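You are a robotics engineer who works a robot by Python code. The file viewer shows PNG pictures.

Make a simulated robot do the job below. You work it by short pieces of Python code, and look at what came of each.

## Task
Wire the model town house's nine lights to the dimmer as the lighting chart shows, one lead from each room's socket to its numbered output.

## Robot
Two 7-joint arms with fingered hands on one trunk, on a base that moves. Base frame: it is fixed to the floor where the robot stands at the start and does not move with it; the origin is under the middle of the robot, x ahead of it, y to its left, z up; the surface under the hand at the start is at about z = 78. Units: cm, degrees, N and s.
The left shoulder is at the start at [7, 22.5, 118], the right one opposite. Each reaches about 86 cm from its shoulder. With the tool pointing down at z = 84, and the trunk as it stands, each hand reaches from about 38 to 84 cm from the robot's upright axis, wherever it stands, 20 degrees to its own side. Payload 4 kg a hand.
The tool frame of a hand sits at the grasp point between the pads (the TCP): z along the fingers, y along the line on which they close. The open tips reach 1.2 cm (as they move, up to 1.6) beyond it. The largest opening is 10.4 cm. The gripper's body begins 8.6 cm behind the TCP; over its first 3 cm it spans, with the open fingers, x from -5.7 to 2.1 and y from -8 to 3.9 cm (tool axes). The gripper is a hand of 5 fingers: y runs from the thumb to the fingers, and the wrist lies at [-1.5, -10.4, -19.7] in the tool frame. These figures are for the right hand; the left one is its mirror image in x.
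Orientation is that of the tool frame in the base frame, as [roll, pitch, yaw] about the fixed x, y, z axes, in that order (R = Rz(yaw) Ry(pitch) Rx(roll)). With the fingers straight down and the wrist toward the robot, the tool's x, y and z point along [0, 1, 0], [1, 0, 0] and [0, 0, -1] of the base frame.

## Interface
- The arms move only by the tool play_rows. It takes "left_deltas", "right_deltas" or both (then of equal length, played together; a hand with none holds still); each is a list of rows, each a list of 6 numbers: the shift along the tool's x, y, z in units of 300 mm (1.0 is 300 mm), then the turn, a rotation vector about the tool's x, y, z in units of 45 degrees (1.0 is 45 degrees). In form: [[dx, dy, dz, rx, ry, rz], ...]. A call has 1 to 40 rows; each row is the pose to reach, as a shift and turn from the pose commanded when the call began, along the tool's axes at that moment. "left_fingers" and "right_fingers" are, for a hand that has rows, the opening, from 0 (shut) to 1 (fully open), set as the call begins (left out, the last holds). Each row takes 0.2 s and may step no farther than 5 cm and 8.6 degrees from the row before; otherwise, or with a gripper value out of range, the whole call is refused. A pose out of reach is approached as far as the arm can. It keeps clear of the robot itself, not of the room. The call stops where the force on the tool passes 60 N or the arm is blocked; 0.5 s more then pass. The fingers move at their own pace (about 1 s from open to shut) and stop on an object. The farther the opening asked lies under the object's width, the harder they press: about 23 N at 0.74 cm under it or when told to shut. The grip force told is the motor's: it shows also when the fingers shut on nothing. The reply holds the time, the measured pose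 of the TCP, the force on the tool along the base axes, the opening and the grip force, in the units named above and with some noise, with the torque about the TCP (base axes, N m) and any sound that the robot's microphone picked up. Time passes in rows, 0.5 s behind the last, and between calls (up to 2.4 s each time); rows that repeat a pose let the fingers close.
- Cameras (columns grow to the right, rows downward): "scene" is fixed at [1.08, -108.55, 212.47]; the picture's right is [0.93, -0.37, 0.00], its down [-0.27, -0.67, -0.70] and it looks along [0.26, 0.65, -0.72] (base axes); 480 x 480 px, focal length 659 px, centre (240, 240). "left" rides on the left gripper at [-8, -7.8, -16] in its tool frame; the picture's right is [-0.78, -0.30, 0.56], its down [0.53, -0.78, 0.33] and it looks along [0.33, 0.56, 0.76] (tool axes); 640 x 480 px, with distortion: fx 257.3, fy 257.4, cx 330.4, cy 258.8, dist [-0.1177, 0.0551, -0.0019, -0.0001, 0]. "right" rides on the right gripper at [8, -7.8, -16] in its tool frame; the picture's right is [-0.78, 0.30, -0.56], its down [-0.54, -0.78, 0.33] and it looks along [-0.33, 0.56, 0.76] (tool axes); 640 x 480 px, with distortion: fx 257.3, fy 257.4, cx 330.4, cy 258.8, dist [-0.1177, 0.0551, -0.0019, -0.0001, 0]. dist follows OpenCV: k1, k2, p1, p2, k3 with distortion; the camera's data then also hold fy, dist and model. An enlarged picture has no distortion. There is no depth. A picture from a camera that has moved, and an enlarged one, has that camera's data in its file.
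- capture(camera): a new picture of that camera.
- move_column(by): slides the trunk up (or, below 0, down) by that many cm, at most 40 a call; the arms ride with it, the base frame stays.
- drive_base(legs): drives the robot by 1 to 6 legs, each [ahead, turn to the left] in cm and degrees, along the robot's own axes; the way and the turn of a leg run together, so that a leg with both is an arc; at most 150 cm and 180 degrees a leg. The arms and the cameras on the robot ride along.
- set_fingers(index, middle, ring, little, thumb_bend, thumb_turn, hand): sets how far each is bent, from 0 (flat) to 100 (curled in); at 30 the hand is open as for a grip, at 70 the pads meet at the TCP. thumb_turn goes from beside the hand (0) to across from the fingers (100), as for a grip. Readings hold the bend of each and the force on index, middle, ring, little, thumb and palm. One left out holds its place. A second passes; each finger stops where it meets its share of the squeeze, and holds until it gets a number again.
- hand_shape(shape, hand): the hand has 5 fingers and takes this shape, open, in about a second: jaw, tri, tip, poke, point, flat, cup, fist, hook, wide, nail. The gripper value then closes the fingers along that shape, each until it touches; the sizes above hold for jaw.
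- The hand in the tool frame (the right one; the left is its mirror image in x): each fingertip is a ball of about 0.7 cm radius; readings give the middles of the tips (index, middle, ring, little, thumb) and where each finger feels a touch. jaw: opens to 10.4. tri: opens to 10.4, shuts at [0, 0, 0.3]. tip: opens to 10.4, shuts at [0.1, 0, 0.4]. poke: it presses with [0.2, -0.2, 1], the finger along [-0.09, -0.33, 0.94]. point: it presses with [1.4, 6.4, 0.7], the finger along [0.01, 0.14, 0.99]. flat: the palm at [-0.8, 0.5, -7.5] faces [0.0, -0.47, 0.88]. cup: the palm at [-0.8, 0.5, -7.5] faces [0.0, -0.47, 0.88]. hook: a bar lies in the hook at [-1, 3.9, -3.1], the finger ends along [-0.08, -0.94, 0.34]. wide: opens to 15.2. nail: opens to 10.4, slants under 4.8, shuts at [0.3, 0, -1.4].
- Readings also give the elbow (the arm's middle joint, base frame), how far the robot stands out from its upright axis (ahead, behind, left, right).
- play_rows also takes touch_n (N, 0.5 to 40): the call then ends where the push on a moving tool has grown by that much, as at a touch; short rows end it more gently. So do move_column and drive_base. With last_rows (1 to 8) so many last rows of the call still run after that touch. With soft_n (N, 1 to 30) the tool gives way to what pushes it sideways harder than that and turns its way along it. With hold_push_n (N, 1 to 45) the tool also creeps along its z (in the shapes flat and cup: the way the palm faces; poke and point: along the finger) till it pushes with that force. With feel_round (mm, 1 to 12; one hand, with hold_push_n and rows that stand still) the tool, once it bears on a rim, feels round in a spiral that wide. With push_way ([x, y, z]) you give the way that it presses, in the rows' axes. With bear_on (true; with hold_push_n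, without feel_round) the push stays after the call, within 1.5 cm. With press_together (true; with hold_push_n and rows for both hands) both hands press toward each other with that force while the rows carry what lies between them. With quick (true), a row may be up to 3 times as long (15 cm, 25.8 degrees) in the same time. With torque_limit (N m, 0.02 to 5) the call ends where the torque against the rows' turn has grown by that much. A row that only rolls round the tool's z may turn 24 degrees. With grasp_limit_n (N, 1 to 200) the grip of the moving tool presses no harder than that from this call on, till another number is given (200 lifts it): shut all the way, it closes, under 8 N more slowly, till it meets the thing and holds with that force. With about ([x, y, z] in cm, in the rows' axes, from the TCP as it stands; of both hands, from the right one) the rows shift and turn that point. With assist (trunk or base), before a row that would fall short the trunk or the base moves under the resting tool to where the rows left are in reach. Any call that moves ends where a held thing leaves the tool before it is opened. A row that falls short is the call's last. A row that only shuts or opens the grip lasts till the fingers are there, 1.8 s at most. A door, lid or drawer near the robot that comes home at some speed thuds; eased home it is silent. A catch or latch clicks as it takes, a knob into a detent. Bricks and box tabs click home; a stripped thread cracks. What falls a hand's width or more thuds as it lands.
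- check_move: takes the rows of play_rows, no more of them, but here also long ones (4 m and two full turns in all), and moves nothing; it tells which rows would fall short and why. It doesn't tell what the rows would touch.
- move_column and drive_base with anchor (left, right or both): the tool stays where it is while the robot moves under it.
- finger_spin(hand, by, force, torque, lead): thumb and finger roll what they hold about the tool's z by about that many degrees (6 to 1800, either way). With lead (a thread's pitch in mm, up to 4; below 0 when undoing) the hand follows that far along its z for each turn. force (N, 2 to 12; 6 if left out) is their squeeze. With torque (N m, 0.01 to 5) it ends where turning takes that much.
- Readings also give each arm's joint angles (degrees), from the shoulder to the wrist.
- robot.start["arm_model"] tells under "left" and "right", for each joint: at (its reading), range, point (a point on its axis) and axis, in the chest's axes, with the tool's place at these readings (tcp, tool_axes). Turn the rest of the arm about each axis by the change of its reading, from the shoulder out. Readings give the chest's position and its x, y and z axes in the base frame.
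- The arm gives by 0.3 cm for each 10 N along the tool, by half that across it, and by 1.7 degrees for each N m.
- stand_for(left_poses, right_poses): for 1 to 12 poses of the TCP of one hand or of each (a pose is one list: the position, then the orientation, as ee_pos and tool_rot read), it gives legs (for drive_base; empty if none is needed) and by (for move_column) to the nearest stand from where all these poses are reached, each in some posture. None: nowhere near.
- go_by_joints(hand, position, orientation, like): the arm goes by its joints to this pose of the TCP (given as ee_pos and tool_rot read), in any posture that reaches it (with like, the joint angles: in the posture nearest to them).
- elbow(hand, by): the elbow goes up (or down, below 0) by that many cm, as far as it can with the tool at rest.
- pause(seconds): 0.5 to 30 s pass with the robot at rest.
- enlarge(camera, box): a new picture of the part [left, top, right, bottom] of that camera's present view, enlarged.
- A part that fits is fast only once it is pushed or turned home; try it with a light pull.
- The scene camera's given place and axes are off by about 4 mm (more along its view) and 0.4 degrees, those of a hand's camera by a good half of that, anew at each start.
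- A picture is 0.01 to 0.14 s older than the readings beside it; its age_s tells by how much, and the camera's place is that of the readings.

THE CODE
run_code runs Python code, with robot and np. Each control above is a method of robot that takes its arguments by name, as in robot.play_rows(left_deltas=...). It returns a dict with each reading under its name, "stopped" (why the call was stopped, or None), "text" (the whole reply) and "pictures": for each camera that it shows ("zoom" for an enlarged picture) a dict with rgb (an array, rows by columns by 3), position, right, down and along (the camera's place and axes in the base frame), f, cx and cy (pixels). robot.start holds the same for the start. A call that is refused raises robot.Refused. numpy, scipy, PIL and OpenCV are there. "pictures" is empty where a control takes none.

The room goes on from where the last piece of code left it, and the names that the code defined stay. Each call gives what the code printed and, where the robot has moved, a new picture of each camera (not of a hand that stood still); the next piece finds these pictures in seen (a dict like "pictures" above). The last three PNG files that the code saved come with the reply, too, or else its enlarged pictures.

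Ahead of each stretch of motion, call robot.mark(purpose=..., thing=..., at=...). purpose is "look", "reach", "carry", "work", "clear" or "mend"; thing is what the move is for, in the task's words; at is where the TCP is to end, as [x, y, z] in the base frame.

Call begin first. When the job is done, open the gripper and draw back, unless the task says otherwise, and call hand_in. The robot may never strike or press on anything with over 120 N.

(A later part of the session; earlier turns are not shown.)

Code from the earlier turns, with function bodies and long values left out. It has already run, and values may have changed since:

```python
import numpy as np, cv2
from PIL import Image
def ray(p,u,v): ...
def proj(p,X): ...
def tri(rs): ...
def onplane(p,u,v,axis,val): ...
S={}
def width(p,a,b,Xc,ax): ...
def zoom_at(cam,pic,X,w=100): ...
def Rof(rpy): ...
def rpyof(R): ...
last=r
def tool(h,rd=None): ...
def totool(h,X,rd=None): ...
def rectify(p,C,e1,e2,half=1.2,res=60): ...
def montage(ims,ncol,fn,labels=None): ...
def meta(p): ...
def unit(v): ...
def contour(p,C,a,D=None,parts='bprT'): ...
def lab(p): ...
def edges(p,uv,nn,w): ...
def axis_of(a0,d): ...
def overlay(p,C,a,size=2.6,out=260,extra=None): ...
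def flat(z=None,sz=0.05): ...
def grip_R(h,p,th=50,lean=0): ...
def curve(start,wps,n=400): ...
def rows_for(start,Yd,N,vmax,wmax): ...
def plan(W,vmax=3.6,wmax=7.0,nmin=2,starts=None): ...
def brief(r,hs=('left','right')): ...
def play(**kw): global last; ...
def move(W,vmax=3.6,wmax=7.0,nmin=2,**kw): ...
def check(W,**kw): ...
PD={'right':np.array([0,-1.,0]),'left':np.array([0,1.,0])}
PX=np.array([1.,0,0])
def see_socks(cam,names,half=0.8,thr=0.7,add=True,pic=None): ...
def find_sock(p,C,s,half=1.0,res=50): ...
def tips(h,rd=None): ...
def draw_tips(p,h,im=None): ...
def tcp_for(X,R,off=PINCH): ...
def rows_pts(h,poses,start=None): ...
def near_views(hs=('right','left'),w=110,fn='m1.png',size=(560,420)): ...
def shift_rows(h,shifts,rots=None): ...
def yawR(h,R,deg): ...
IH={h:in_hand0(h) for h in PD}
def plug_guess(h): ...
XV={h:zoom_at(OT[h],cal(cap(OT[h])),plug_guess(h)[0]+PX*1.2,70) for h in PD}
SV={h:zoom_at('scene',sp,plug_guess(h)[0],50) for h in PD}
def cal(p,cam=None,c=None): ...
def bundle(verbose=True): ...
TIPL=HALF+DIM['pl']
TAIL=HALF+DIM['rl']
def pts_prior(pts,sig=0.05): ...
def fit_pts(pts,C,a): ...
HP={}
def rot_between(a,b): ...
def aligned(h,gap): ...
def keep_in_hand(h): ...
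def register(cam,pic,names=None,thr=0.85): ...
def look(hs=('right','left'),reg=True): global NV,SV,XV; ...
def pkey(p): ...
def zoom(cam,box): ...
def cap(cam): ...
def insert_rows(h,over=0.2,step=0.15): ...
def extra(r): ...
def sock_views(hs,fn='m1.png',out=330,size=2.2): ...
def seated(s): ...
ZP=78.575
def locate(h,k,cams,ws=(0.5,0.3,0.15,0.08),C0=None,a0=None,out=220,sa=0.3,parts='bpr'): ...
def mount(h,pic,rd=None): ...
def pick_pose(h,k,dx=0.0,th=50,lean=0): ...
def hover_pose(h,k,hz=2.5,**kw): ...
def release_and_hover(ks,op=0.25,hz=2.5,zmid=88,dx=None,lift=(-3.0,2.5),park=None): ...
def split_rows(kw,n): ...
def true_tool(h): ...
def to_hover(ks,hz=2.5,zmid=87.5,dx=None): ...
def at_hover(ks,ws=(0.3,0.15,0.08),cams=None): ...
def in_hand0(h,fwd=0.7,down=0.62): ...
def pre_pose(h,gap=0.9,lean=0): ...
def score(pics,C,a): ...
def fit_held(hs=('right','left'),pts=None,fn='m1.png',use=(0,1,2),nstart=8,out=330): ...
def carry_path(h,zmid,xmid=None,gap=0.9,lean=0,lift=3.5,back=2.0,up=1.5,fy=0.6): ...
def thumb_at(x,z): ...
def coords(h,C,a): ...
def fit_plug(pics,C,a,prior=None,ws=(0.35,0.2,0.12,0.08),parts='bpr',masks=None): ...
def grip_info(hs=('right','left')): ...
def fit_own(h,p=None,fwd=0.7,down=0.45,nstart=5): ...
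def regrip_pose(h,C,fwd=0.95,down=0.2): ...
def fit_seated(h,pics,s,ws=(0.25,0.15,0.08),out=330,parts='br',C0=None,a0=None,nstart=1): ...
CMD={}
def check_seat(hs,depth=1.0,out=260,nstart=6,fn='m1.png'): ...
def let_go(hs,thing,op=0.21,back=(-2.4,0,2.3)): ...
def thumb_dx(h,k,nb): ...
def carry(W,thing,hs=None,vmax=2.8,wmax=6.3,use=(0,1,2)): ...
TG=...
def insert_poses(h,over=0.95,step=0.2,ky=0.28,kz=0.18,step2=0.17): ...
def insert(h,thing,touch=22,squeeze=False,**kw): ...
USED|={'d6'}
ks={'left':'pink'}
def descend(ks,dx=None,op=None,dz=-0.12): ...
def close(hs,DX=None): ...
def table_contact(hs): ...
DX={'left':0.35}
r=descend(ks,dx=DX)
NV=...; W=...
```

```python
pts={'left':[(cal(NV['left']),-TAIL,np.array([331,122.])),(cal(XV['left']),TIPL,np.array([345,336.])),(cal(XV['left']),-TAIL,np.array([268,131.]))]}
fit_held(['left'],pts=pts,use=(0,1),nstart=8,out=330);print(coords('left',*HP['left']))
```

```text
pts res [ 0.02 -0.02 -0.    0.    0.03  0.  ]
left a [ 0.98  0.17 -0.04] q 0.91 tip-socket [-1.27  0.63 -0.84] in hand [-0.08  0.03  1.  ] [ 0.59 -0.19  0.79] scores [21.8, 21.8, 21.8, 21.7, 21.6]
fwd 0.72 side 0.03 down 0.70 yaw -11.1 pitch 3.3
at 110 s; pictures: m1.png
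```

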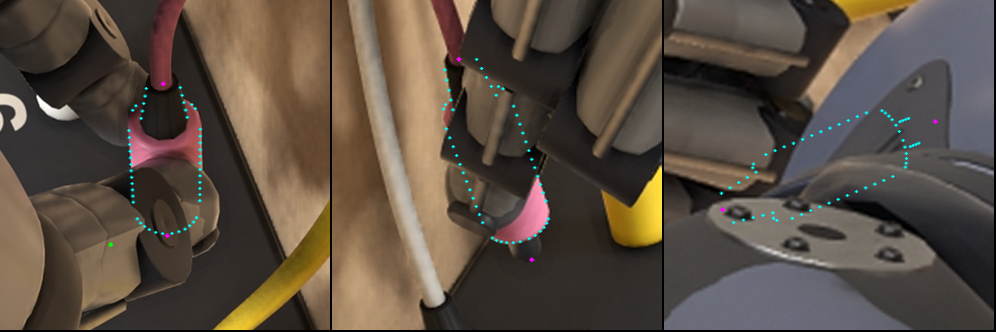

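```python
robot.mark(purpose='carry',thing='pink lead',at=aligned('left',0.3)[0].tolist())
r=move({'left':[aligned('left',0.9),aligned('left',0.3)]},vmax=0.6,wmax=3.5);brief(r,['left']);extra(r);grip_info(['left'])
look(['left']);fit_held(['left'],use=(0,1),nstart=10,out=330)
```

```text
t 111.7 stopped None out [62.9, 27.0, 51.0, 50.1]
left [61.15, 9.26, 81.93] [180.0, -53.2, -11.2] F [1.1, -0.4, 1.0] w 0.18 g 5.6 ff [6.5, 0.0, 0.0, 0.0, 6.1, 0.0] idx [-0.08  0.96  0.53] th [-0.09 -1.05  0.22] q [74, 42, -109, 92, -28, 0, 39]
[] [[-0.18, 0.58, 0.62], None, None, None, [-0.34, -0.59, 0.53]] None
left tips apart 2.01 | f0 N 6.5 down 19 fwd 1 deg | f4 N 6.1 down 40 fwd 9 deg
reg right ['d3', 'd4', 'd5', 'LANDING', 'HALL'] [ 0.01 -0.06 -0.02 -0.04  0.03  0.1 ] max res 0.5
reg left ['d1', 'd2', 'ATTIC', 'LANDING', 'LIBRARY', 'HALL'] [-0.   -0.01  0.01  0.02 -0.01 -0.02] max res 0.4
left a [ 0.99 -0.13  0.01] q 0.93 tip-socket [-0.23 -0.38  0.08] in hand [0.01 0.02 1.05] [ 0.61 -0.07  0.79] scores [23.7, 23.3, 23.2, 18.0, 15.6]
at 112 s; pictures: scene, left, m1.png
```

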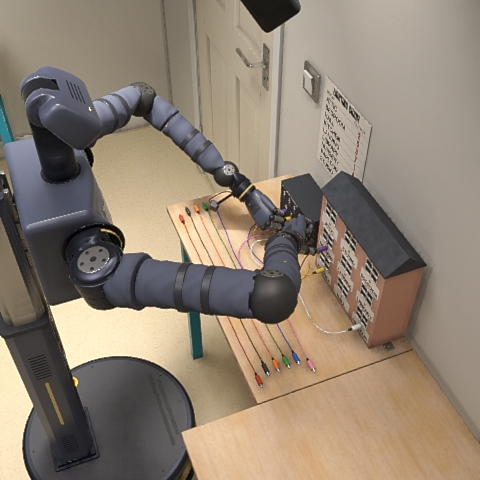

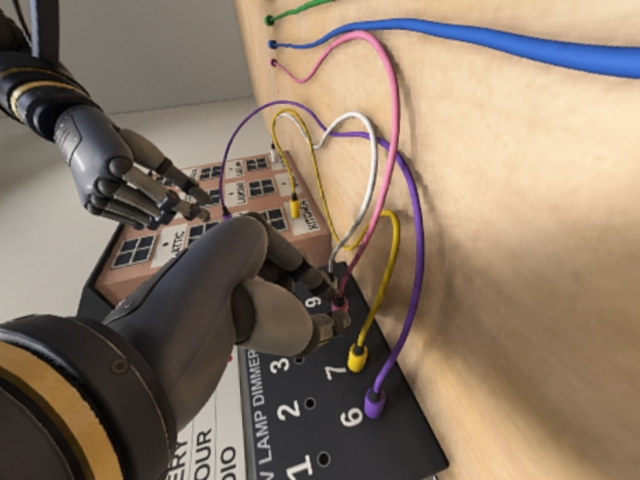

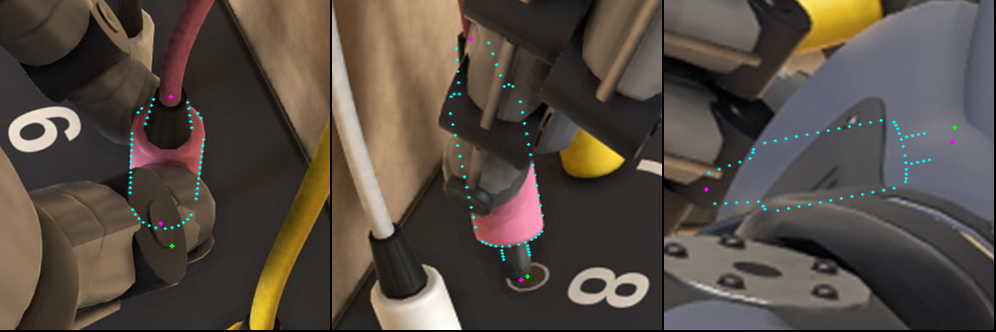

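```python
def start_pin(h,thing,depth=0.8):
    C,a=HP[h];gap=S[TG[h]][0]-(C+a*TIPL)[0];g1=max(min(gap-0.1,0.25),0.15)
    rows=plan({h:[aligned(h,g1)]},vmax=0.6,wmax=3.5,nmin=2)[h+'_deltas']
    rows+=rows_pts(h,[aligned(h,g) for g in np.linspace(g1,-depth,5)[1:]])
    robot.mark(purpose='work',thing=thing,at=aligned(h,-0.6)[0].tolist())
    CMD[h]=true_tool(h)[0]+aligned(h,-depth)[0]-tool(h)[0]
    r=play(**{h+'_deltas':rows},touch_n=6);brief(r,[h]);extra(r);grip_info([h])
start_pin('left','pink lead into output 8')
look(['left']);fit_held(['left'],use=(0,1),nstart=8,out=300)
```

```text
t 114.0 stopped None out [63.5, 27.0, 50.0, 50.1]
left [61.84, 9.1, 82.05] [180.0, -52.5, -4.4] F [-3.4, 1.3, 0.8] w 0.24 g 12.6 ff [11.0, 0.0, 0.0, 0.0, 11.0, 0.0] idx [-0.29  1.07  0.51] th [-0.13 -0.94  0.29] q [78, 40, -115, 93, -23, -10, 41]
[] [[-0.4, 0.72, 0.58], None, None, None, [-0.32, -0.37, 0.51]] None
left tips apart 2.01 | f0 N 11.0 down 20 fwd -3 deg | f4 N 11.0 down 27 fwd 5 deg
reg right ['d4', 'd5', 'LANDING', 'HALL'] [ 0.1   0.09  0.12 -0.09  0.04  0.02] max res 0.4
reg left ['d1', 'd2', 'ATTIC', 'LANDING', 'LIBRARY', 'HALL'] [-0.01 -0.05  0.04 -0.04  0.03 -0.02] max res 0.5
left a [ 1.    0.02 -0.01] q 0.75 tip-socket [ 0.61 -0.18  0.09] in hand [-0.08  0.16  0.98] [ 0.6  -0.09  0.79] scores [10.6, 10.4, 10.1, 9.9, 9.7]
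at 115 s; pictures: scene, left, m1.png
```

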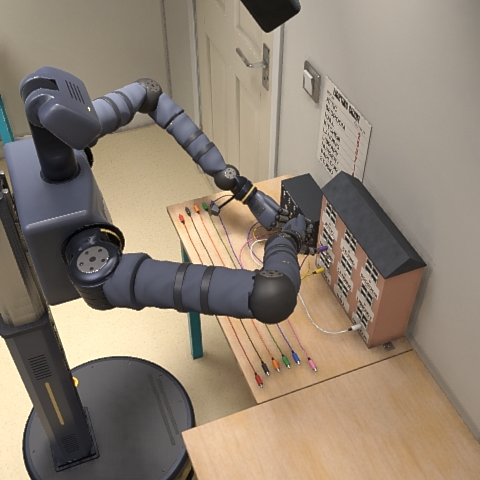

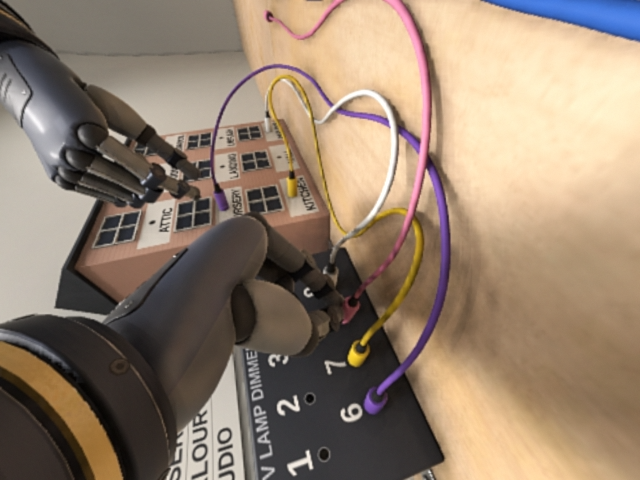

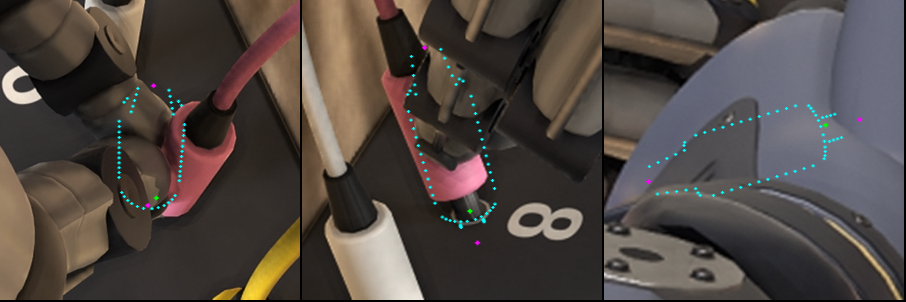

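```python
h='left';a0=unit([1,0.0,0.25]);C0=S['d8']+[0.4,0,0]-a0*TIPL
C,a,im=fit_seated(h,[cal(NV[h]),cal(XV[h])],'d8',C0=C0,a0=a0,nstart=12,out=330,parts='bpr');montage(im,3,'m1.png');HP[h]=(C,a);print(coords(h,C,a),C+a*TIPL-S['d8'],C-S['d8'])
```

```text
d8 front-socket [-0.51  0.11 -0.19] axis [ 0.98 -0.1   0.19] q 0.86
fwd 0.55 side -0.28 down 1.21 yaw 1.8 pitch -8.6 [ 0.46  0.   -0.  ] [-1.66  0.23 -0.42]
at 115 s; pictures: m1.png
```

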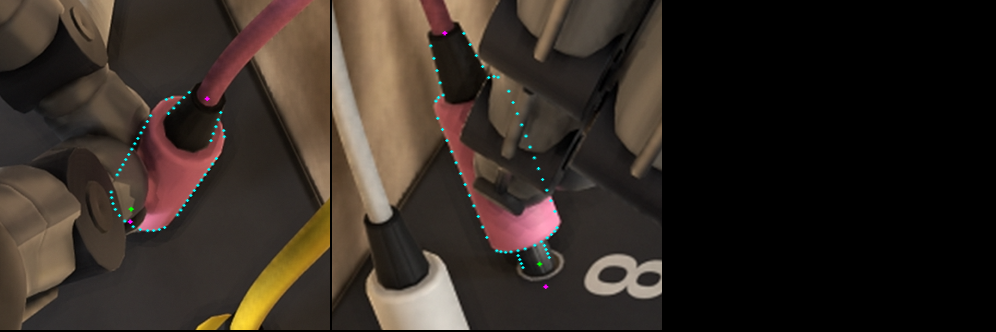

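```python
robot.mark(purpose='mend',thing='pink lead into output 8',at=[61.8,9.4,80.9])
R=grip_R('left',unit([1,-0.05,0]),56);p=C-0.8*a+np.array([0,-0.08,0.25])
st=true_tool('left');st=(st[0]+[0.1,0,-0.1],st[1])
rows=[[0]*6]+plan({'left':[(p,R)]},vmax=0.45,wmax=3.5,nmin=3,starts={'left':st})['left_deltas']
r=play(left_deltas=rows,left_fingers=0.19);brief(r,['left']);extra(r)
look(['left'])
C,a,im=fit_seated(h,[cal(NV[h]),cal(XV[h])],'d8',C0=C,a0=a,nstart=8,out=330,parts='bpr');montage(im,3,'m1.png');HP[h]=(C,a);print(coords(h,C,a),C+a*TIPL-S['d8'],C-S['d8'])
```

```text
t 118.3 stopped None out [63.5, 27.0, 50.2, 50.1]
left [61.82, 9.43, 80.94] [179.8, -55.7, -2.6] F [-0.8, -1.4, 1.4] w 1.94 g 0.1 ff [0.1, 0.0, 0.0, 0.1, 1.8, 0.1] idx [-0.16  1.76  0.4 ] th [ 0.01 -1.73  0.31] q [73, 40, -112, 93, -31, -13, 44]
[] [None, None, None, None, [0.28, -2.72, -0.12]] None
reg right ['d3', 'd4', 'd5', 'LANDING', 'HALL'] [ 0.1   0.08  0.13 -0.1   0.04  0.02] max res 0.5
reg left ['d1', 'd2', 'ATTIC', 'BEDROOM', 'LANDING', 'LIBRARY', 'HALL'] [ 0.06  0.15  0.06 -0.    0.02 -0.07] max res 0.6
d8 front-socket [-0.57  0.09 -0.12] axis [ 0.99 -0.05  0.14] q 0.92
fwd 0.80 side 0.13 down -0.02 yaw 0.3 pitch -2.5 [0.42 0.04 0.02] [-1.74  0.16 -0.29]
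at 118 s; pictures: scene, left, m1.png
```

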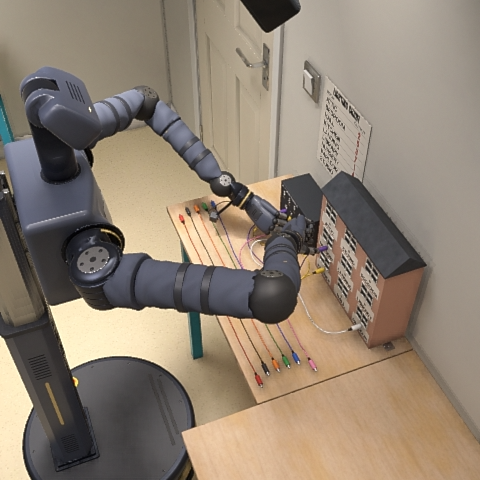

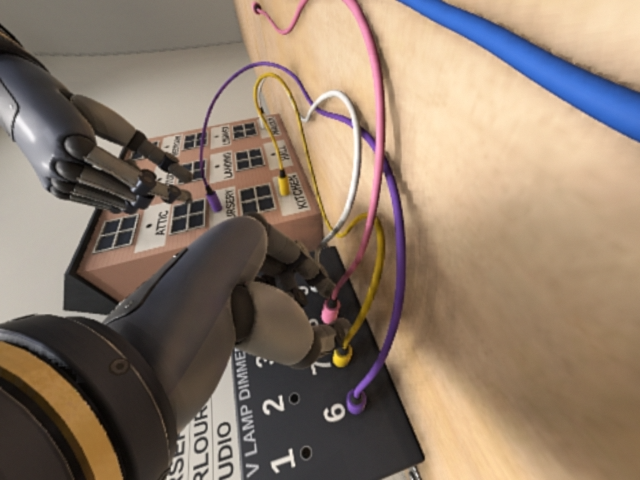

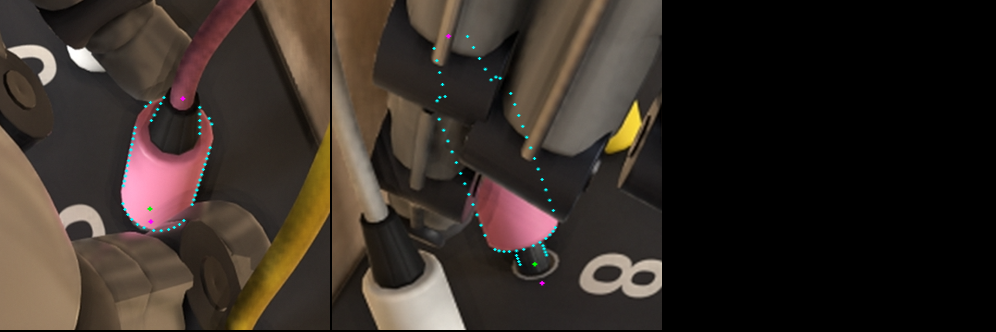

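```python
r=play(left_deltas=shift_rows('left',[[0,-0.08,0.12],[0,-0.12,0.16]]),left_fingers=0,grasp_limit_n=22);brief(r,['left']);grip_info(['left'])
look(['left'])
C,a,im=fit_seated(h,[cal(NV[h]),cal(XV[h])],'d8',C0=C,a0=a,nstart=8,out=240,parts='bpr');montage(im,3,'m2.png');HP[h]=(C,a);print(coords(h,C,a),C+a*TIPL-S['d8'],C-S['d8'])
def check_seat(hs,depth=1.0,out=260,nstart=6,fn='m1.png',use=(0,1,2)):
    look(hs);ims=[]
    for h in hs:
        pics=[cal(NV[h]),cal(XV[h]),cal(SV[h])];u=use[h] if isinstance(use,dict) else use
        a0=PX if depth>0.9 else unit([1,0,0.1])
        C,a,im=fit_seated(h,[pics[i] for i in u],TG[h],C0=S[TG[h]]+PX*depth-a0*TIPL,a0=a0,nstart=nstart,out=out);ims+=im;HP[h]=(C,a)
        print('  ',coords(h,C,a))
    montage(ims,3,fn)
if np.abs((C+a*TIPL-S['d8'])[1:]).max()<0.15:
    ok=insert('left','pink lead into output 8',ky=0.25,kz=0.15);print(ok)
    check_seat(['left'],1.0 if ok else 0.6,out=240,use=(0,1))
```

```text
t 119.9 stopped None out [63.3, 27.0, 50.2, 50.0]
left [61.67, 9.31, 81.16] [179.7, -55.6, -2.6] F [1.3, 1.4, 0.3] w 0.77 g 9.8 ff [17.4, 0.0, 0.0, 0.0, 17.8, 0.0] idx [-0.04  0.91  0.31] th [ 0.05 -0.92  0.22] q [74, 40, -112, 94, -30, -14, 43]
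left tips apart 1.83 | f0 N 17.4 down -17 fwd 15 deg | f4 N 17.8 down 1 fwd 5 deg
reg right ['d3', 'd4', 'd5', 'LANDING', 'HALL'] [-0.06 -0.    0.07  0.02 -0.02 -0.02] max res 0.2
reg left ['d1', 'd2', 'ATTIC', 'BEDROOM', 'LANDING', 'LIBRARY', 'HALL'] [ 0.11  0.1  -0.11  0.04  0.02 -0.04] max res 0.4
d8 front-socket [-0.71  0.08 -0.04] axis [1.   0.   0.05] q 0.85
fwd 0.66 side 0.13 down -0.09 yaw -2.8 pitch 3.0 [0.29 0.08 0.01] [-1.89  0.08 -0.09]
t 122.4 stopped None out [64.2, 27.0, 49.6, 50.1]
left [62.69, 9.24, 81.22] [179.2, -52.6, -2.7] F [-11.2, -0.6, -3.6] w 0.87 g 21.8 ff [23.8, 0.0, 0.1, 0.1, 20.9, 0.1] idx [-0.07  1.13  0.41] th [-0.04 -0.78  0.24] q [76, 39, -113, 90, -27, -9, 44]
['heard: snap'] [[0.02, 0.66, 0.37], None, None, None, [0.07, -0.43, 0.05]] None
left tips apart 1.91 | f0 N 23.8 down -11 fwd 3 deg | f4 N 20.9 down -31 fwd -12 deg
True
reg right ['d4', 'd5', 'LANDING', 'HALL'] [ 0.11  0.02  0.18 -0.02  0.07  0.01] max res 0.3
reg left ['d1', 'd2', 'ATTIC', 'LANDING', 'LIBRARY', 'HALL'] [-0.03 -0.02  0.04  0.01 -0.04  0.02] max res 0.7
d8 front-socket [0.05 0.03 0.04] axis [ 1.    0.01 -0.01] q 0.85
   fwd 0.46 side 0.20 down -0.12 yaw -3.6 pitch 3.5
at 122 s; pictures: scene, left, m2.png, m1.png
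```

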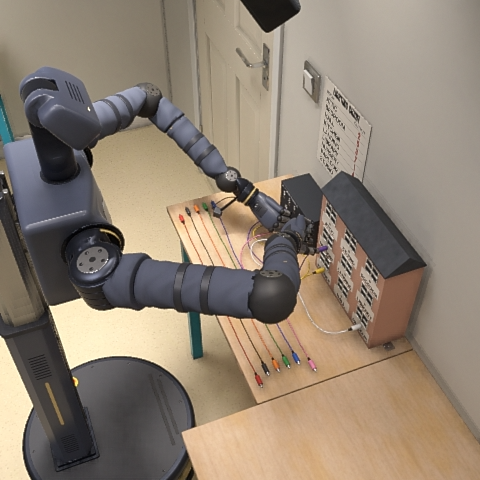

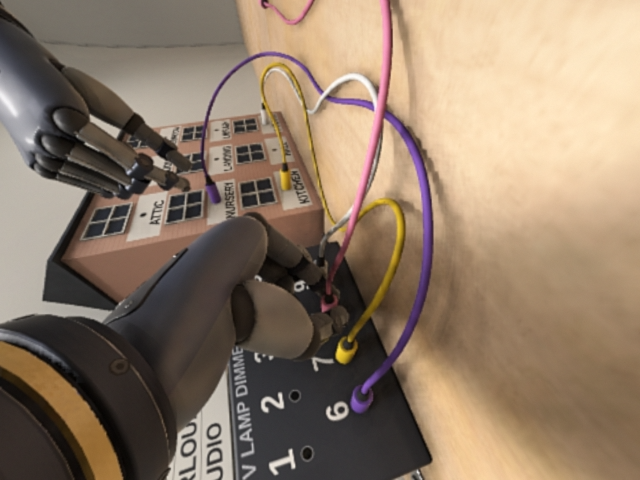

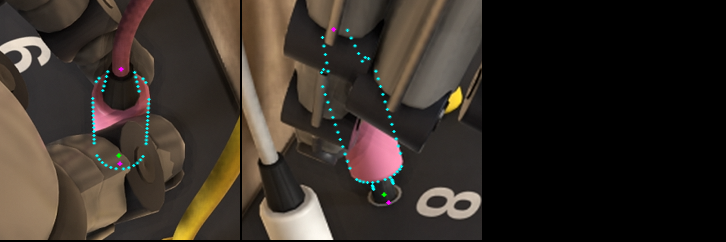

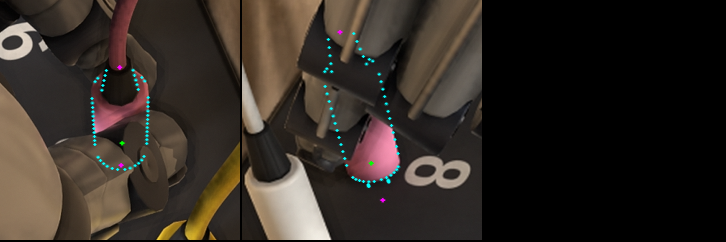

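```python
USED|={'d8'}
let_go(['left'],'pink lead',op=0.2,back=(-2.0,0,2.8));check_seat(['left'],nstart=2,out=200,fn='m2.png',use=(0,1))
sp=cal(cap('scene'))
ims=locate('right','pink',['scene'],C0=onplane(sp,312.5,366.5,2,ZP))+locate('right','blue',['scene'],ws=(0.3,0.15,0.08))+locate('right','green',['scene'],ws=(0.3,0.15,0.08))+locate('left','blue',['scene','right'],ws=(0.3,0.15,0.08))
montage(ims,5,'m1.png')
Image.fromarray(zoom('scene',[170,180,380,400])['rgb']).save('m3.png')
```

```text
t 124.3 stopped None out [62.5, 27.0, 50.7, 50.1]
left [60.77, 9.24, 84.01] [179.5, -53.3, -2.4] F [0.9, 0.3, 0.4] w 2.19 g 0.0 ff [0.1, 0.0, 0.0, 0.1, 0.0, 0.1] idx [0.04 1.83 0.41] th [ 0.07 -1.8   0.33] q [83, 41, -119, 99, -22, -15, 43]
[] None None
reg right ['d3', 'd4', 'd5', 'LANDING', 'HALL'] [ 0.07  0.04  0.06 -0.01  0.05  0.01] max res 0.3
reg left ['d1', 'd2', 'd4', 'ATTIC', 'LANDING', 'HALL'] [ 0.06 -0.01  0.04  0.05 -0.01 -0.  ] max res 0.7
d8 front-socket [0.05 0.   0.01] axis [ 1.    0.01 -0.02] q 1.00
   fwd 2.20 side 0.01 down 2.83 yaw -3.3 pitch 4.6
right pink [ 49.38 -32.98  78.57] [ 0.02 -1.    0.  ] moved [ 0.17  0.37 -0.  ] q 1.00
right blue [ 46.59 -29.73  78.57] [ 0. -1.  0.] moved [-0.04  0.05 -0.  ] q 1.00
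right green [ 43.93 -29.77  78.57] [ 0. -1.  0.] moved [ 0.01 -0.01 -0.  ] q 1.00
left blue [46.6  28.85 78.57] [ 0.01  1.   -0.  ] moved [ 0.02  0.17 -0.  ] q 0.91
at 124 s; pictures: scene, left, m2.png, m1.png, m3.png
```

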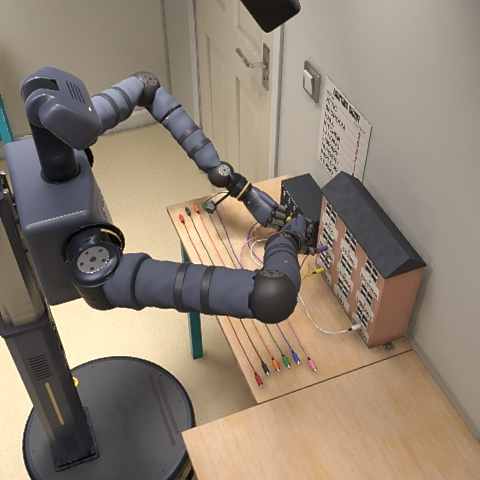

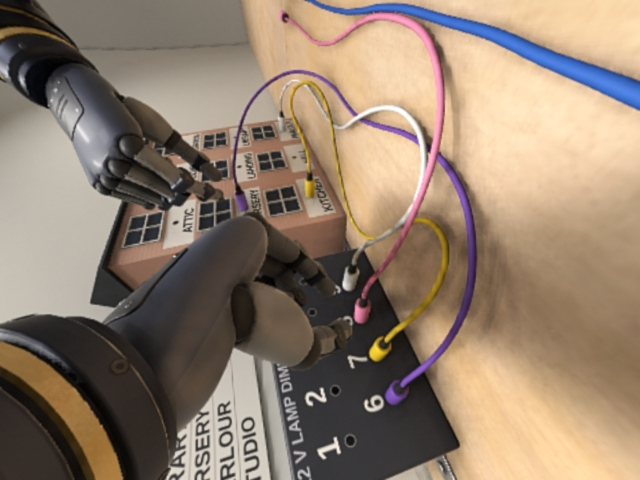

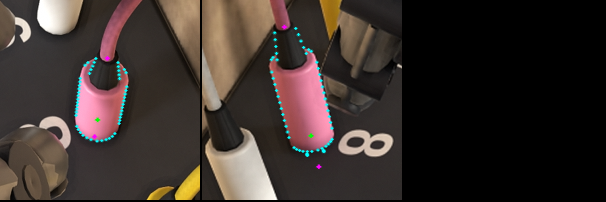

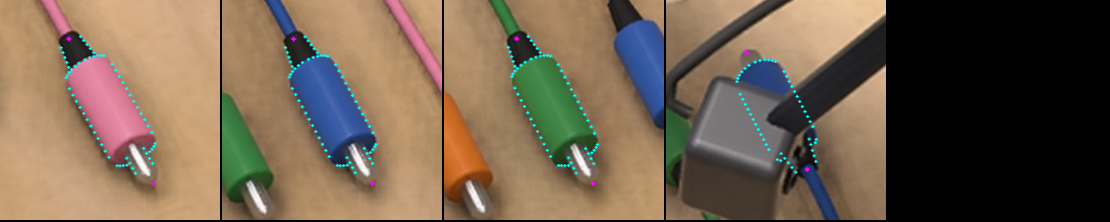

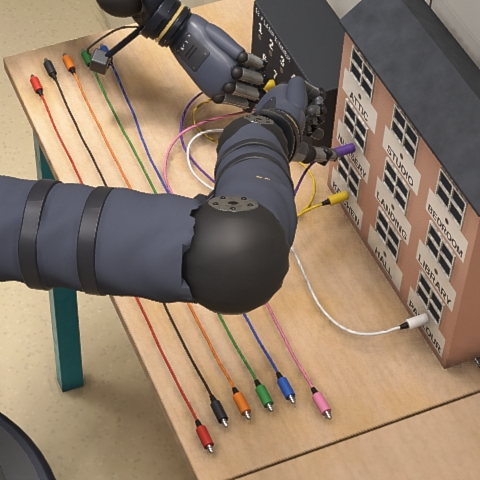

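```python
ks={'right':'blue','left':'blue'};W=to_hover(ks,dx={'right':0.2,'left':0.2})
print(robot.check_move(**plan(W,vmax=3.4))['text'][:60])
robot.mark(purpose='reach',thing='blue lead',at=pick_pose('right','blue')[0].tolist())
r=move(W,vmax=3.4,left_fingers=0.155,right_fingers=0.155);brief(r);extra(r)
at_hover(ks)
```

```text
every row is in reach
left fingertips at the last pose, as n
t 127.8 stopped None out [51.0, 27.0, 49.1, 49.5]
left [46.71, 28.07, 81.58] [180.0, -50.1, 89.4] F [-0.1, -0.4, 0.5] w 1.67 g 0.0 ff [0.1, 0.1, 0.0, 0.0, 0.0, 0.0] idx [0.02 1.54 0.48] th [ 0.04 -1.56  0.35] q [72, 39, -113, 115, 17, -108, 70]
right [46.8, -28.98, 81.56] [179.9, 50.2, 90.0] F [0.5, 0.4, -0.2] w 1.43 g 0.1 ff [0.1, 0.0, 0.1, 0.0, 0.1, 0.0] idx [0.03 1.37 0.38] th [ 0.03 -1.53  0.2 ] q [73, 39, -116, 115, 18, -106, 71]
[] None None
reg right ['BEDROOM', 'LANDING', 'LIBRARY', 'HALL'] [ 0.02  0.04  0.01 -0.04  0.03 -0.01] max res 0.3
right blue [ 46.59 -29.74  78.57] [ 0. -1.  0.] moved [-0.   -0.01 -0.  ] q 0.95
   true-read [-0.09 -0.04 -0.13] to go [-0.12  0.03 -2.5 ]
reg left ['d1', 'd2'] [ 0.    0.07  0.01 -0.03  0.   -0.01] max res 0.3
left blue [46.61 28.89 78.58] [ 0.01  1.   -0.  ] moved [0.02 0.04 0.  ] q 0.98
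   true-read [ 0.    0.11 -0.05] to go [-0.11 -0.05 -2.6 ]
at 128 s; pictures: scene, right, left, m1.png
```

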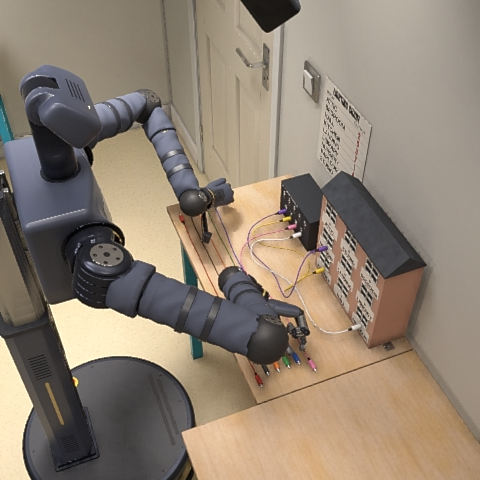

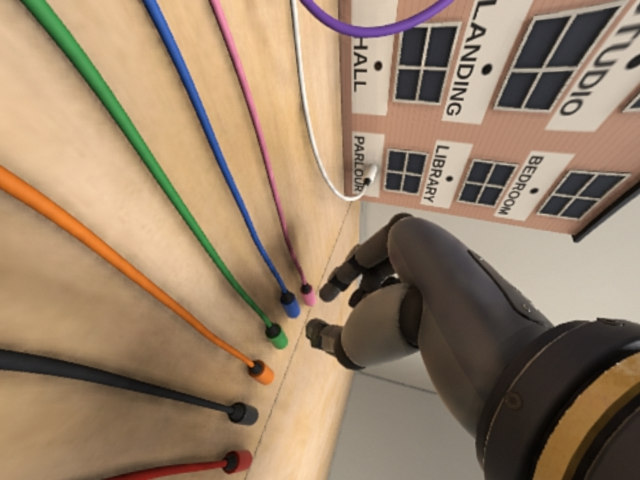

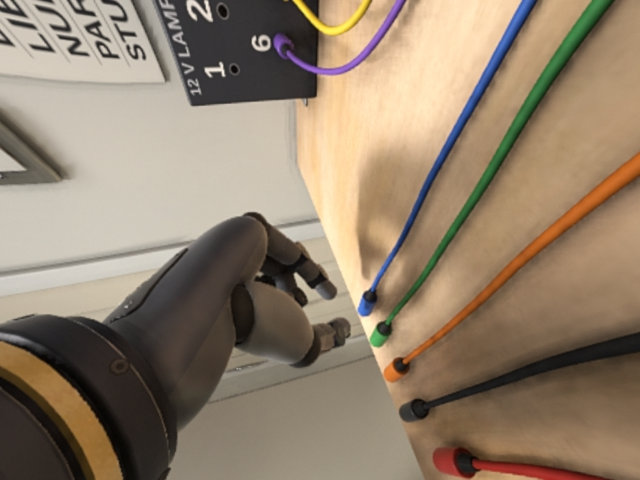

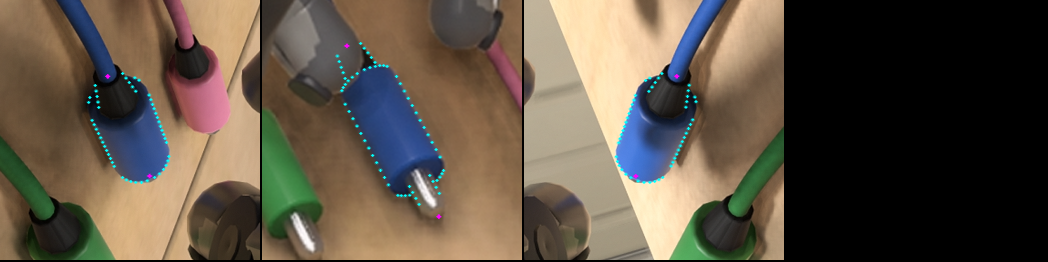

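```python
def close(hs,DX=None):
    kw={}
    for h in hs:
        ff=last[h+'_finger forces'];tot=ff[0]+ff[4];dz=-0.15 if tot<0.4 else (-0.06 if tot<1.4 else (0 if tot<3.5 else 0.06))
        y=unit(tool(h)[1][:,1]*[1,1,0]);s=-0.55*(DX or {}).get(h,0)
        kw[h+'_deltas']=shift_rows(h,[y*s*f+[0,0,dz] for f in (0.2,0.7,1.0)]);kw[h+'_fingers']=0
    r=play(**kw,grasp_limit_n=6);brief(r,list(hs));grip_info(hs)
    ok=all(1.9<last[h+'_fingertips'][0][1]-last[h+'_fingertips'][4][1]<2.7 and min(last[h+'_finger forces'][0],last[h+'_finger forces'][4])>1.2 for h in hs)
    print('grip ok',ok);return ok
def carry(W,thing,hs=None,vmax=2.8,wmax=6.5,use=(0,1,2)):
    hs=hs or list(W)
    robot.mark(purpose='carry',thing=thing,at=W[hs[0]][-1][0].tolist())
    st={h:(tool(h)[0]+([0,0,-0.2] if h in hs else [0,0,0]),tool(h)[1]) for h in W}
    r=play(**plan(W,vmax,wmax,starts=st),grasp_limit_n=10);brief(r,hs);extra(r);grip_info(hs)
    if r['stopped'] is None:
        look(hs);fit_held(hs,use=use,out=300)
        for h in hs: print(h,coords(h,*HP[h]))
DX={'right':0.2,'left':0.2}
r=descend(ks,dx=DX,dz=0)
if table_contact(list(ks)) and close(list(ks),DX):
    TG={'right':'HALL','left':'d3'}
    for h in PD: IH[h]=in_hand0(h,0.75,0.48)
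    W={'right':carry_path('right',85.5,52,up=1.5),'left':carry_path('left',87.5,51.5,up=1.0)}
    carry(W,'blue lead')
else: NV=near_views()
```

```text
t 129.7 stopped None out [51.1, 27.0, 48.4, 49.0]
right [46.87, -29.02, 78.98] [-179.3, 50.0, 90.7] F [-0.3, -0.7, 0.0] w 1.43 g 0.0 ff [0.1, 0.0, 0.0, 0.1, 0.0, 0.0] idx [-0.05  1.47  0.42] th [ 0.03 -1.53  0.2 ] q [70, 38, -116, 111, 16, -104, 72]
left [46.93, 28.15, 78.99] [179.8, -50.1, 89.4] F [-0.3, 0.2, 3.5] w 1.68 g 0.0 ff [2.4, 0.0, 0.1, 0.0, 0.8, 0.1] idx [0.04 1.46 0.44] th [ 0.04 -1.56  0.35] q [69, 37, -115, 111, 15, -105, 72]
[] [[-0.31, 1.5, 1.13], None, None, None, [-0.34, -1.94, 1.23]] None
t 130.8 stopped None out [51.0, 27.0, 48.4, 48.9]
right [46.84, -28.98, 79.06] [-179.9, 50.1, 90.1] F [1.3, -0.2, 4.8] w 0.3 g 5.8 ff [10.5, 0.0, 0.1, 0.0, 5.8, 0.0] idx [0.09 1.17 0.51] th [ 0.04 -1.06  0.3 ] q [70, 38, -116, 111, 16, -104, 72]
left [46.93, 28.15, 79.02] [179.5, -50.1, 89.6] F [1.3, 0.9, 3.8] w 0.89 g 5.8 ff [8.2, 0.1, 0.1, 0.0, 4.3, 0.1] idx [-0.05  1.27  0.38] th [-0.03 -0.97  0.23] q [69, 37, -115, 111, 15, -105, 72]
right tips apart 2.23 | f0 N 10.5 down 45 fwd 45 deg | f4 N 5.8 down 8 fwd 15 deg
left tips apart 2.24 | f0 N 8.2 down 54 fwd 44 deg | f4 N 4.3 down 11 fwd 5 deg
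grip ok True
t 134.9 stopped None out [62.0, 27.0, 52.0, 55.4]
right [60.33, -18.59, 81.74] [-179.9, 51.5, -177.9] F [-0.9, 0.1, 0.2] w 0.3 g 4.7 ff [5.5, 0.0, 0.1, 0.0, 5.2, 0.0] idx [0.12 0.9  0.51] th [ 0.05 -1.21  0.35] q [72, 54, -108, 96, -31, -2, 42]
left [60.24, 11.03, 85.38] [179.7, -51.2, -1.3] F [0.0, -0.5, 0.2] w 0.99 g 4.4 ff [3.5, 0.0, 0.0, 0.0, 3.8, 0.0] idx [-0.08  1.06  0.48] th [ 0.03 -1.04  0.2 ] q [86, 44, -120, 102, -12, -14, 35]
[] [[-0.18, 0.71, 0.52], None, None, None, [-0.21, -0.55, 0.39]] [[0.2, 0.46, 0.49], None, None, None, [0.21, -0.62, 0.5]]
right tips apart 2.11 | f0 N 5.5 down 6 fwd -9 deg | f4 N 5.2 down 20 fwd 1 deg
left tips apart 2.10 | f0 N 3.5 down 16 fwd -5 deg | f4 N 3.8 down 32 fwd -1 deg
reg right ['d3', 'd4', 'd5', 'ATTIC'] [ 0.05 -0.08  0.08 -0.02  0.02 -0.02] max res 0.5
reg left ['d1', 'd2', 'ATTIC', 'STUDIO', 'BEDROOM', 'LIBRARY', 'HALL'] [ 0.02  0.08 -0.07  0.03  0.   -0.14] max res 0.5
right a [ 1.   -0.    0.03] q 0.93 tip-socket [-1.07 -0.06 -0.25] in hand [ 0.   -0.11  0.89] [-0.64 -0.04  0.77] scores [39.1, 39.0, 39.0, 39.0, 39.0]
left a [ 1.   -0.04  0.03] q 0.91 tip-socket [-1.18 -0.   -0.15] in hand [0.07 0.14 0.78] [0.65 0.01 0.76] scores [30.3, 30.3, 30.3, 30.2, 30.1]
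right fwd 0.68 side -0.11 down 0.57 yaw -2.1 pitch 0.1
left fwd 0.65 side 0.14 down 0.45 yaw 0.6 pitch -0.3
at 135 s; pictures: scene, right, left, m1.png
```

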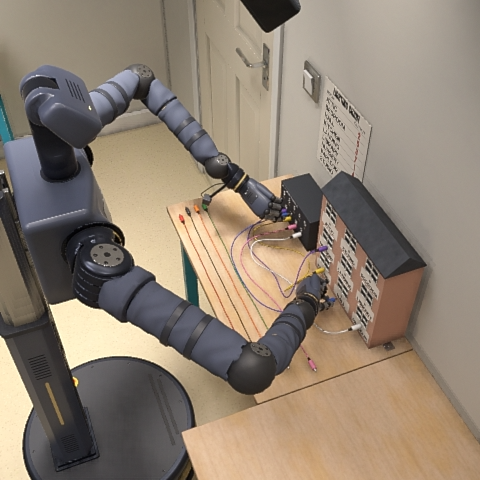

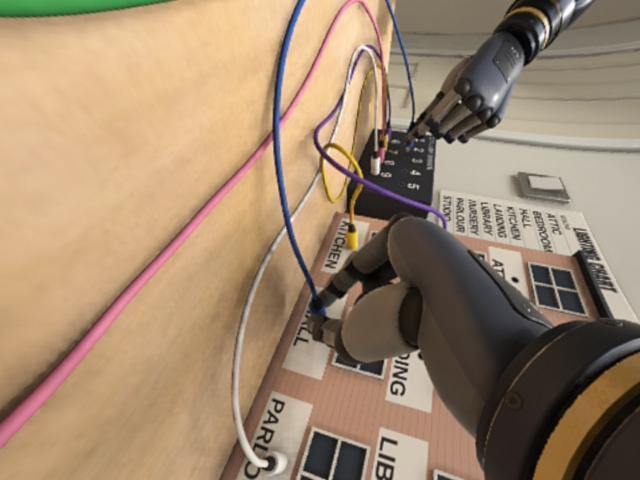

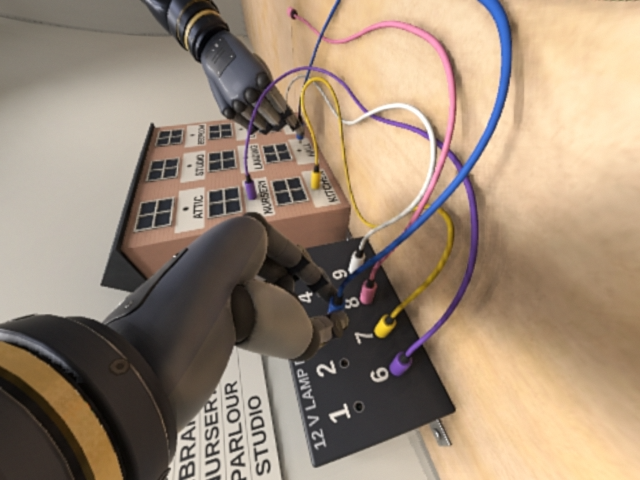

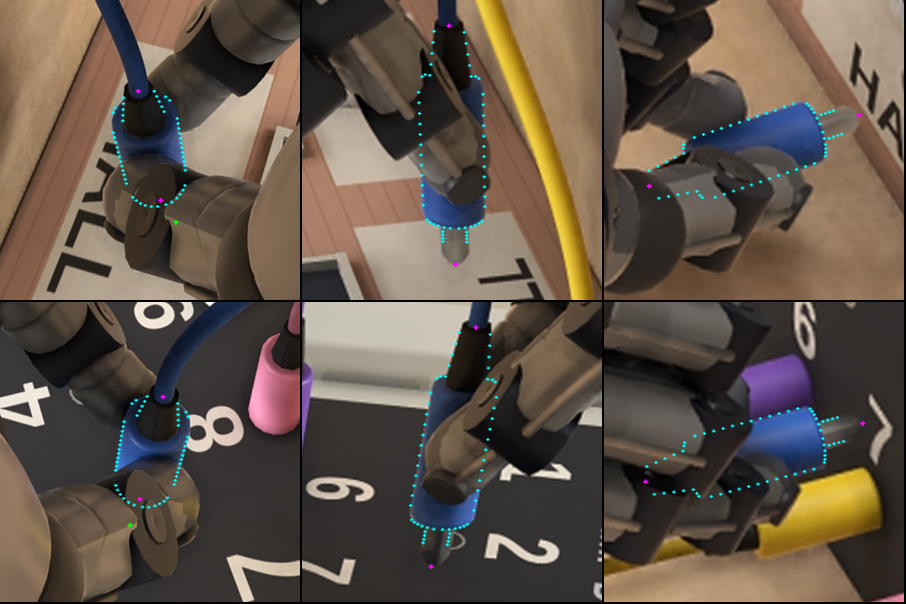

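```python
FAST=dict(ky=0.22,kz=0.07,step2=0.36)
def plug_both(thing,order=('right','left'),names=None):
    done=[]
    for h in order:
        nm=(TG[h]+' socket') if TG[h][0]!='d' else 'output '+TG[h][1]
        if insert(h,thing+' into '+nm,**FAST): done.append(h);USED.add(TG[h])
        else: break
    print('snapped',done);return done
done=plug_both('blue lead')
if len(done)==2: let_go(['right','left'],'blue lead',op=0.19);check_seat(['right','left'],nstart=2,out=200)
else: check_seat([h for h in ('right','left') if h not in done][:1],0.55,out=300,nstart=10)
```

```text
t 137.2 stopped None out [64.2, 27.0, 52.0, 54.2]
right [62.74, -18.55, 82.34] [179.6, 50.1, -177.8] F [-12.3, 2.1, 3.0] w 0.16 g 22.3 ff [20.5, 0.1, 0.0, 0.0, 20.5, 0.1] idx [0.11 0.8  0.48] th [ 0.23 -0.91  0.15] q [75, 50, -109, 90, -29, 3, 44]
['heard: snap'] [[-0.16, 0.65, 0.54], None, None, None, [-0.28, -0.51, 0.43]] [[0.28, 0.48, 0.62], None, None, None, [0.48, -0.47, 0.32]]
right tips apart 1.71 | f0 N 20.5 down 35 fwd -0 deg | f4 N 20.5 down 34 fwd -4 deg
t 139.9 stopped None out [64.7, 27.0, 50.3, 54.1]
left [63.33, 11.09, 86.35] [179.7, -49.9, 0.5] F [-5.7, -1.4, 5.0] w 0.63 g 19.2 ff [0.0, 0.0, 0.0, 0.0, 0.0, 0.0] idx [-0.21  0.65  0.25] th [ 0.11 -0.19 -0.02] q [89, 40, -122, 95, -7, -11, 36]
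['heard: snap'] None [[0.29, 0.12, 0.59], None, None, None, None]
left tips apart 0.84
snapped ['right', 'left']
t 141.4 stopped None out [62.8, 27.0, 51.3, 55.7]
right [60.89, -18.56, 85.14] [179.8, 50.5, -178.3] F [0.6, 0.4, 0.4] w 2.06 g 0.0 ff [0.1, 0.0, 0.0, 0.2, 0.1, 0.0] idx [0.01 1.69 0.4 ] th [ 0.06 -1.84  0.34] q [84, 53, -117, 98, -27, -2, 45]
left [61.07, 10.83, 88.64] [-180.0, -49.8, 0.4] F [0.0, -0.2, 0.8] w 1.71 g 0.0 ff [0.0, 0.0, 0.1, 0.0, 0.0, 0.0] idx [-0.07  1.72  0.43] th [ 0.   -1.69  0.38] q [95, 42, -125, 103, -4, -15, 36]
[] None None
reg right ['d1', 'd4', 'd5'] [ 0.03  0.04 -0.01 -0.    0.03  0.01] max res 0.3
reg left ['d1', 'd2', 'd4', 'd5', 'ATTIC', 'STUDIO', 'BEDROOM', 'LANDING'] [-0.05  0.08  0.09  0.   -0.04 -0.1 ] max res 0.7
HALL front-socket [ 0.   -0.02 -0.04] axis [1.   0.03 0.06] q 0.99
   fwd 2.31 side -0.20 down 3.64 yaw -0.1 pitch -3.4
d3 front-socket [-0.    0.02 -0.04] axis [ 1.   -0.04  0.06] q 0.97
   fwd 1.99 side 0.05 down 3.46 yaw 2.6 pitch -3.8
at 141 s; pictures: scene, right, left, m1.png
```

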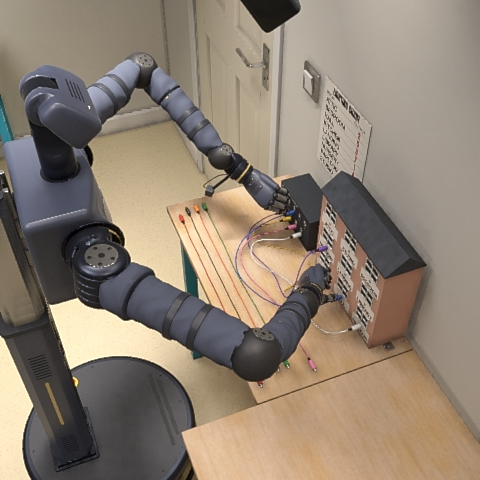

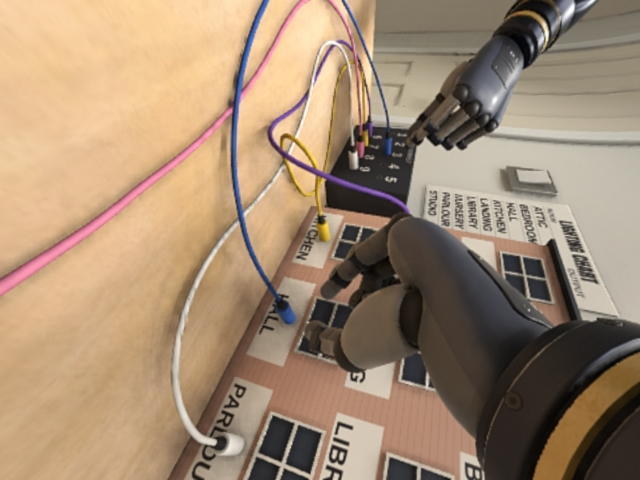

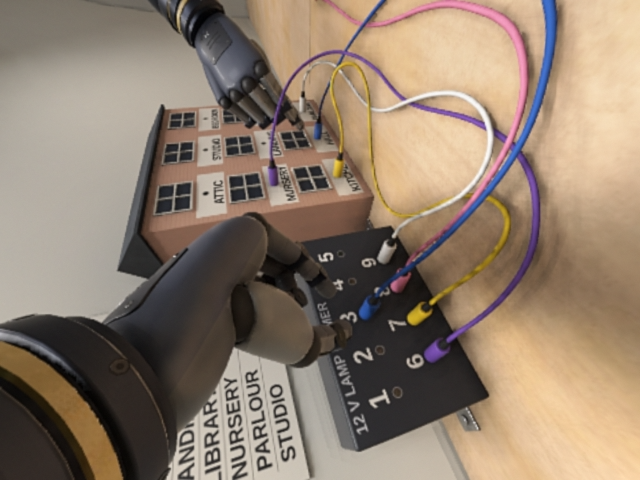

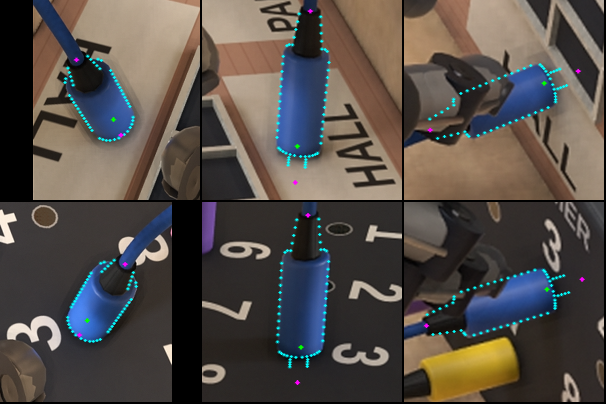

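```python
pl,Rl=true_tool('left');pr_,Rr_=true_tool('right')
A=cal(zoom_at('right',cal(cap('right')),pl+Rl@np.array([3,2,-3.5]),110))
B=cal(zoom_at('scene',cal(cap('scene')),pl+Rl@np.array([3,2,-3.5]),60))
E1=cal(zoom_at('left',cal(cap('left')),np.array([64,-3.5,105]),110));E2=cal(zoom_at('scene',cal(cap('scene')),np.array([64,-3.5,105]),50))
montage([A['rgb'],B['rgb']],2,'m1.png');montage([E1['rgb'],E2['rgb']],2,'m2.png')
for k in ['green','orange','black','red']:
    W=to_hover({'right':k,'left':k})
    for h in W: W[h].append(pick_pose(h,k))
    print(k,robot.check_move(**plan(W,vmax=3.4))['text'].split('left fingertips')[0][:400])
```

```text
green every row is in reach

orange every row is in reach

black every row is in reach

red every row is in reach
at 141 s; pictures: scene, m1.png, m2.png
```

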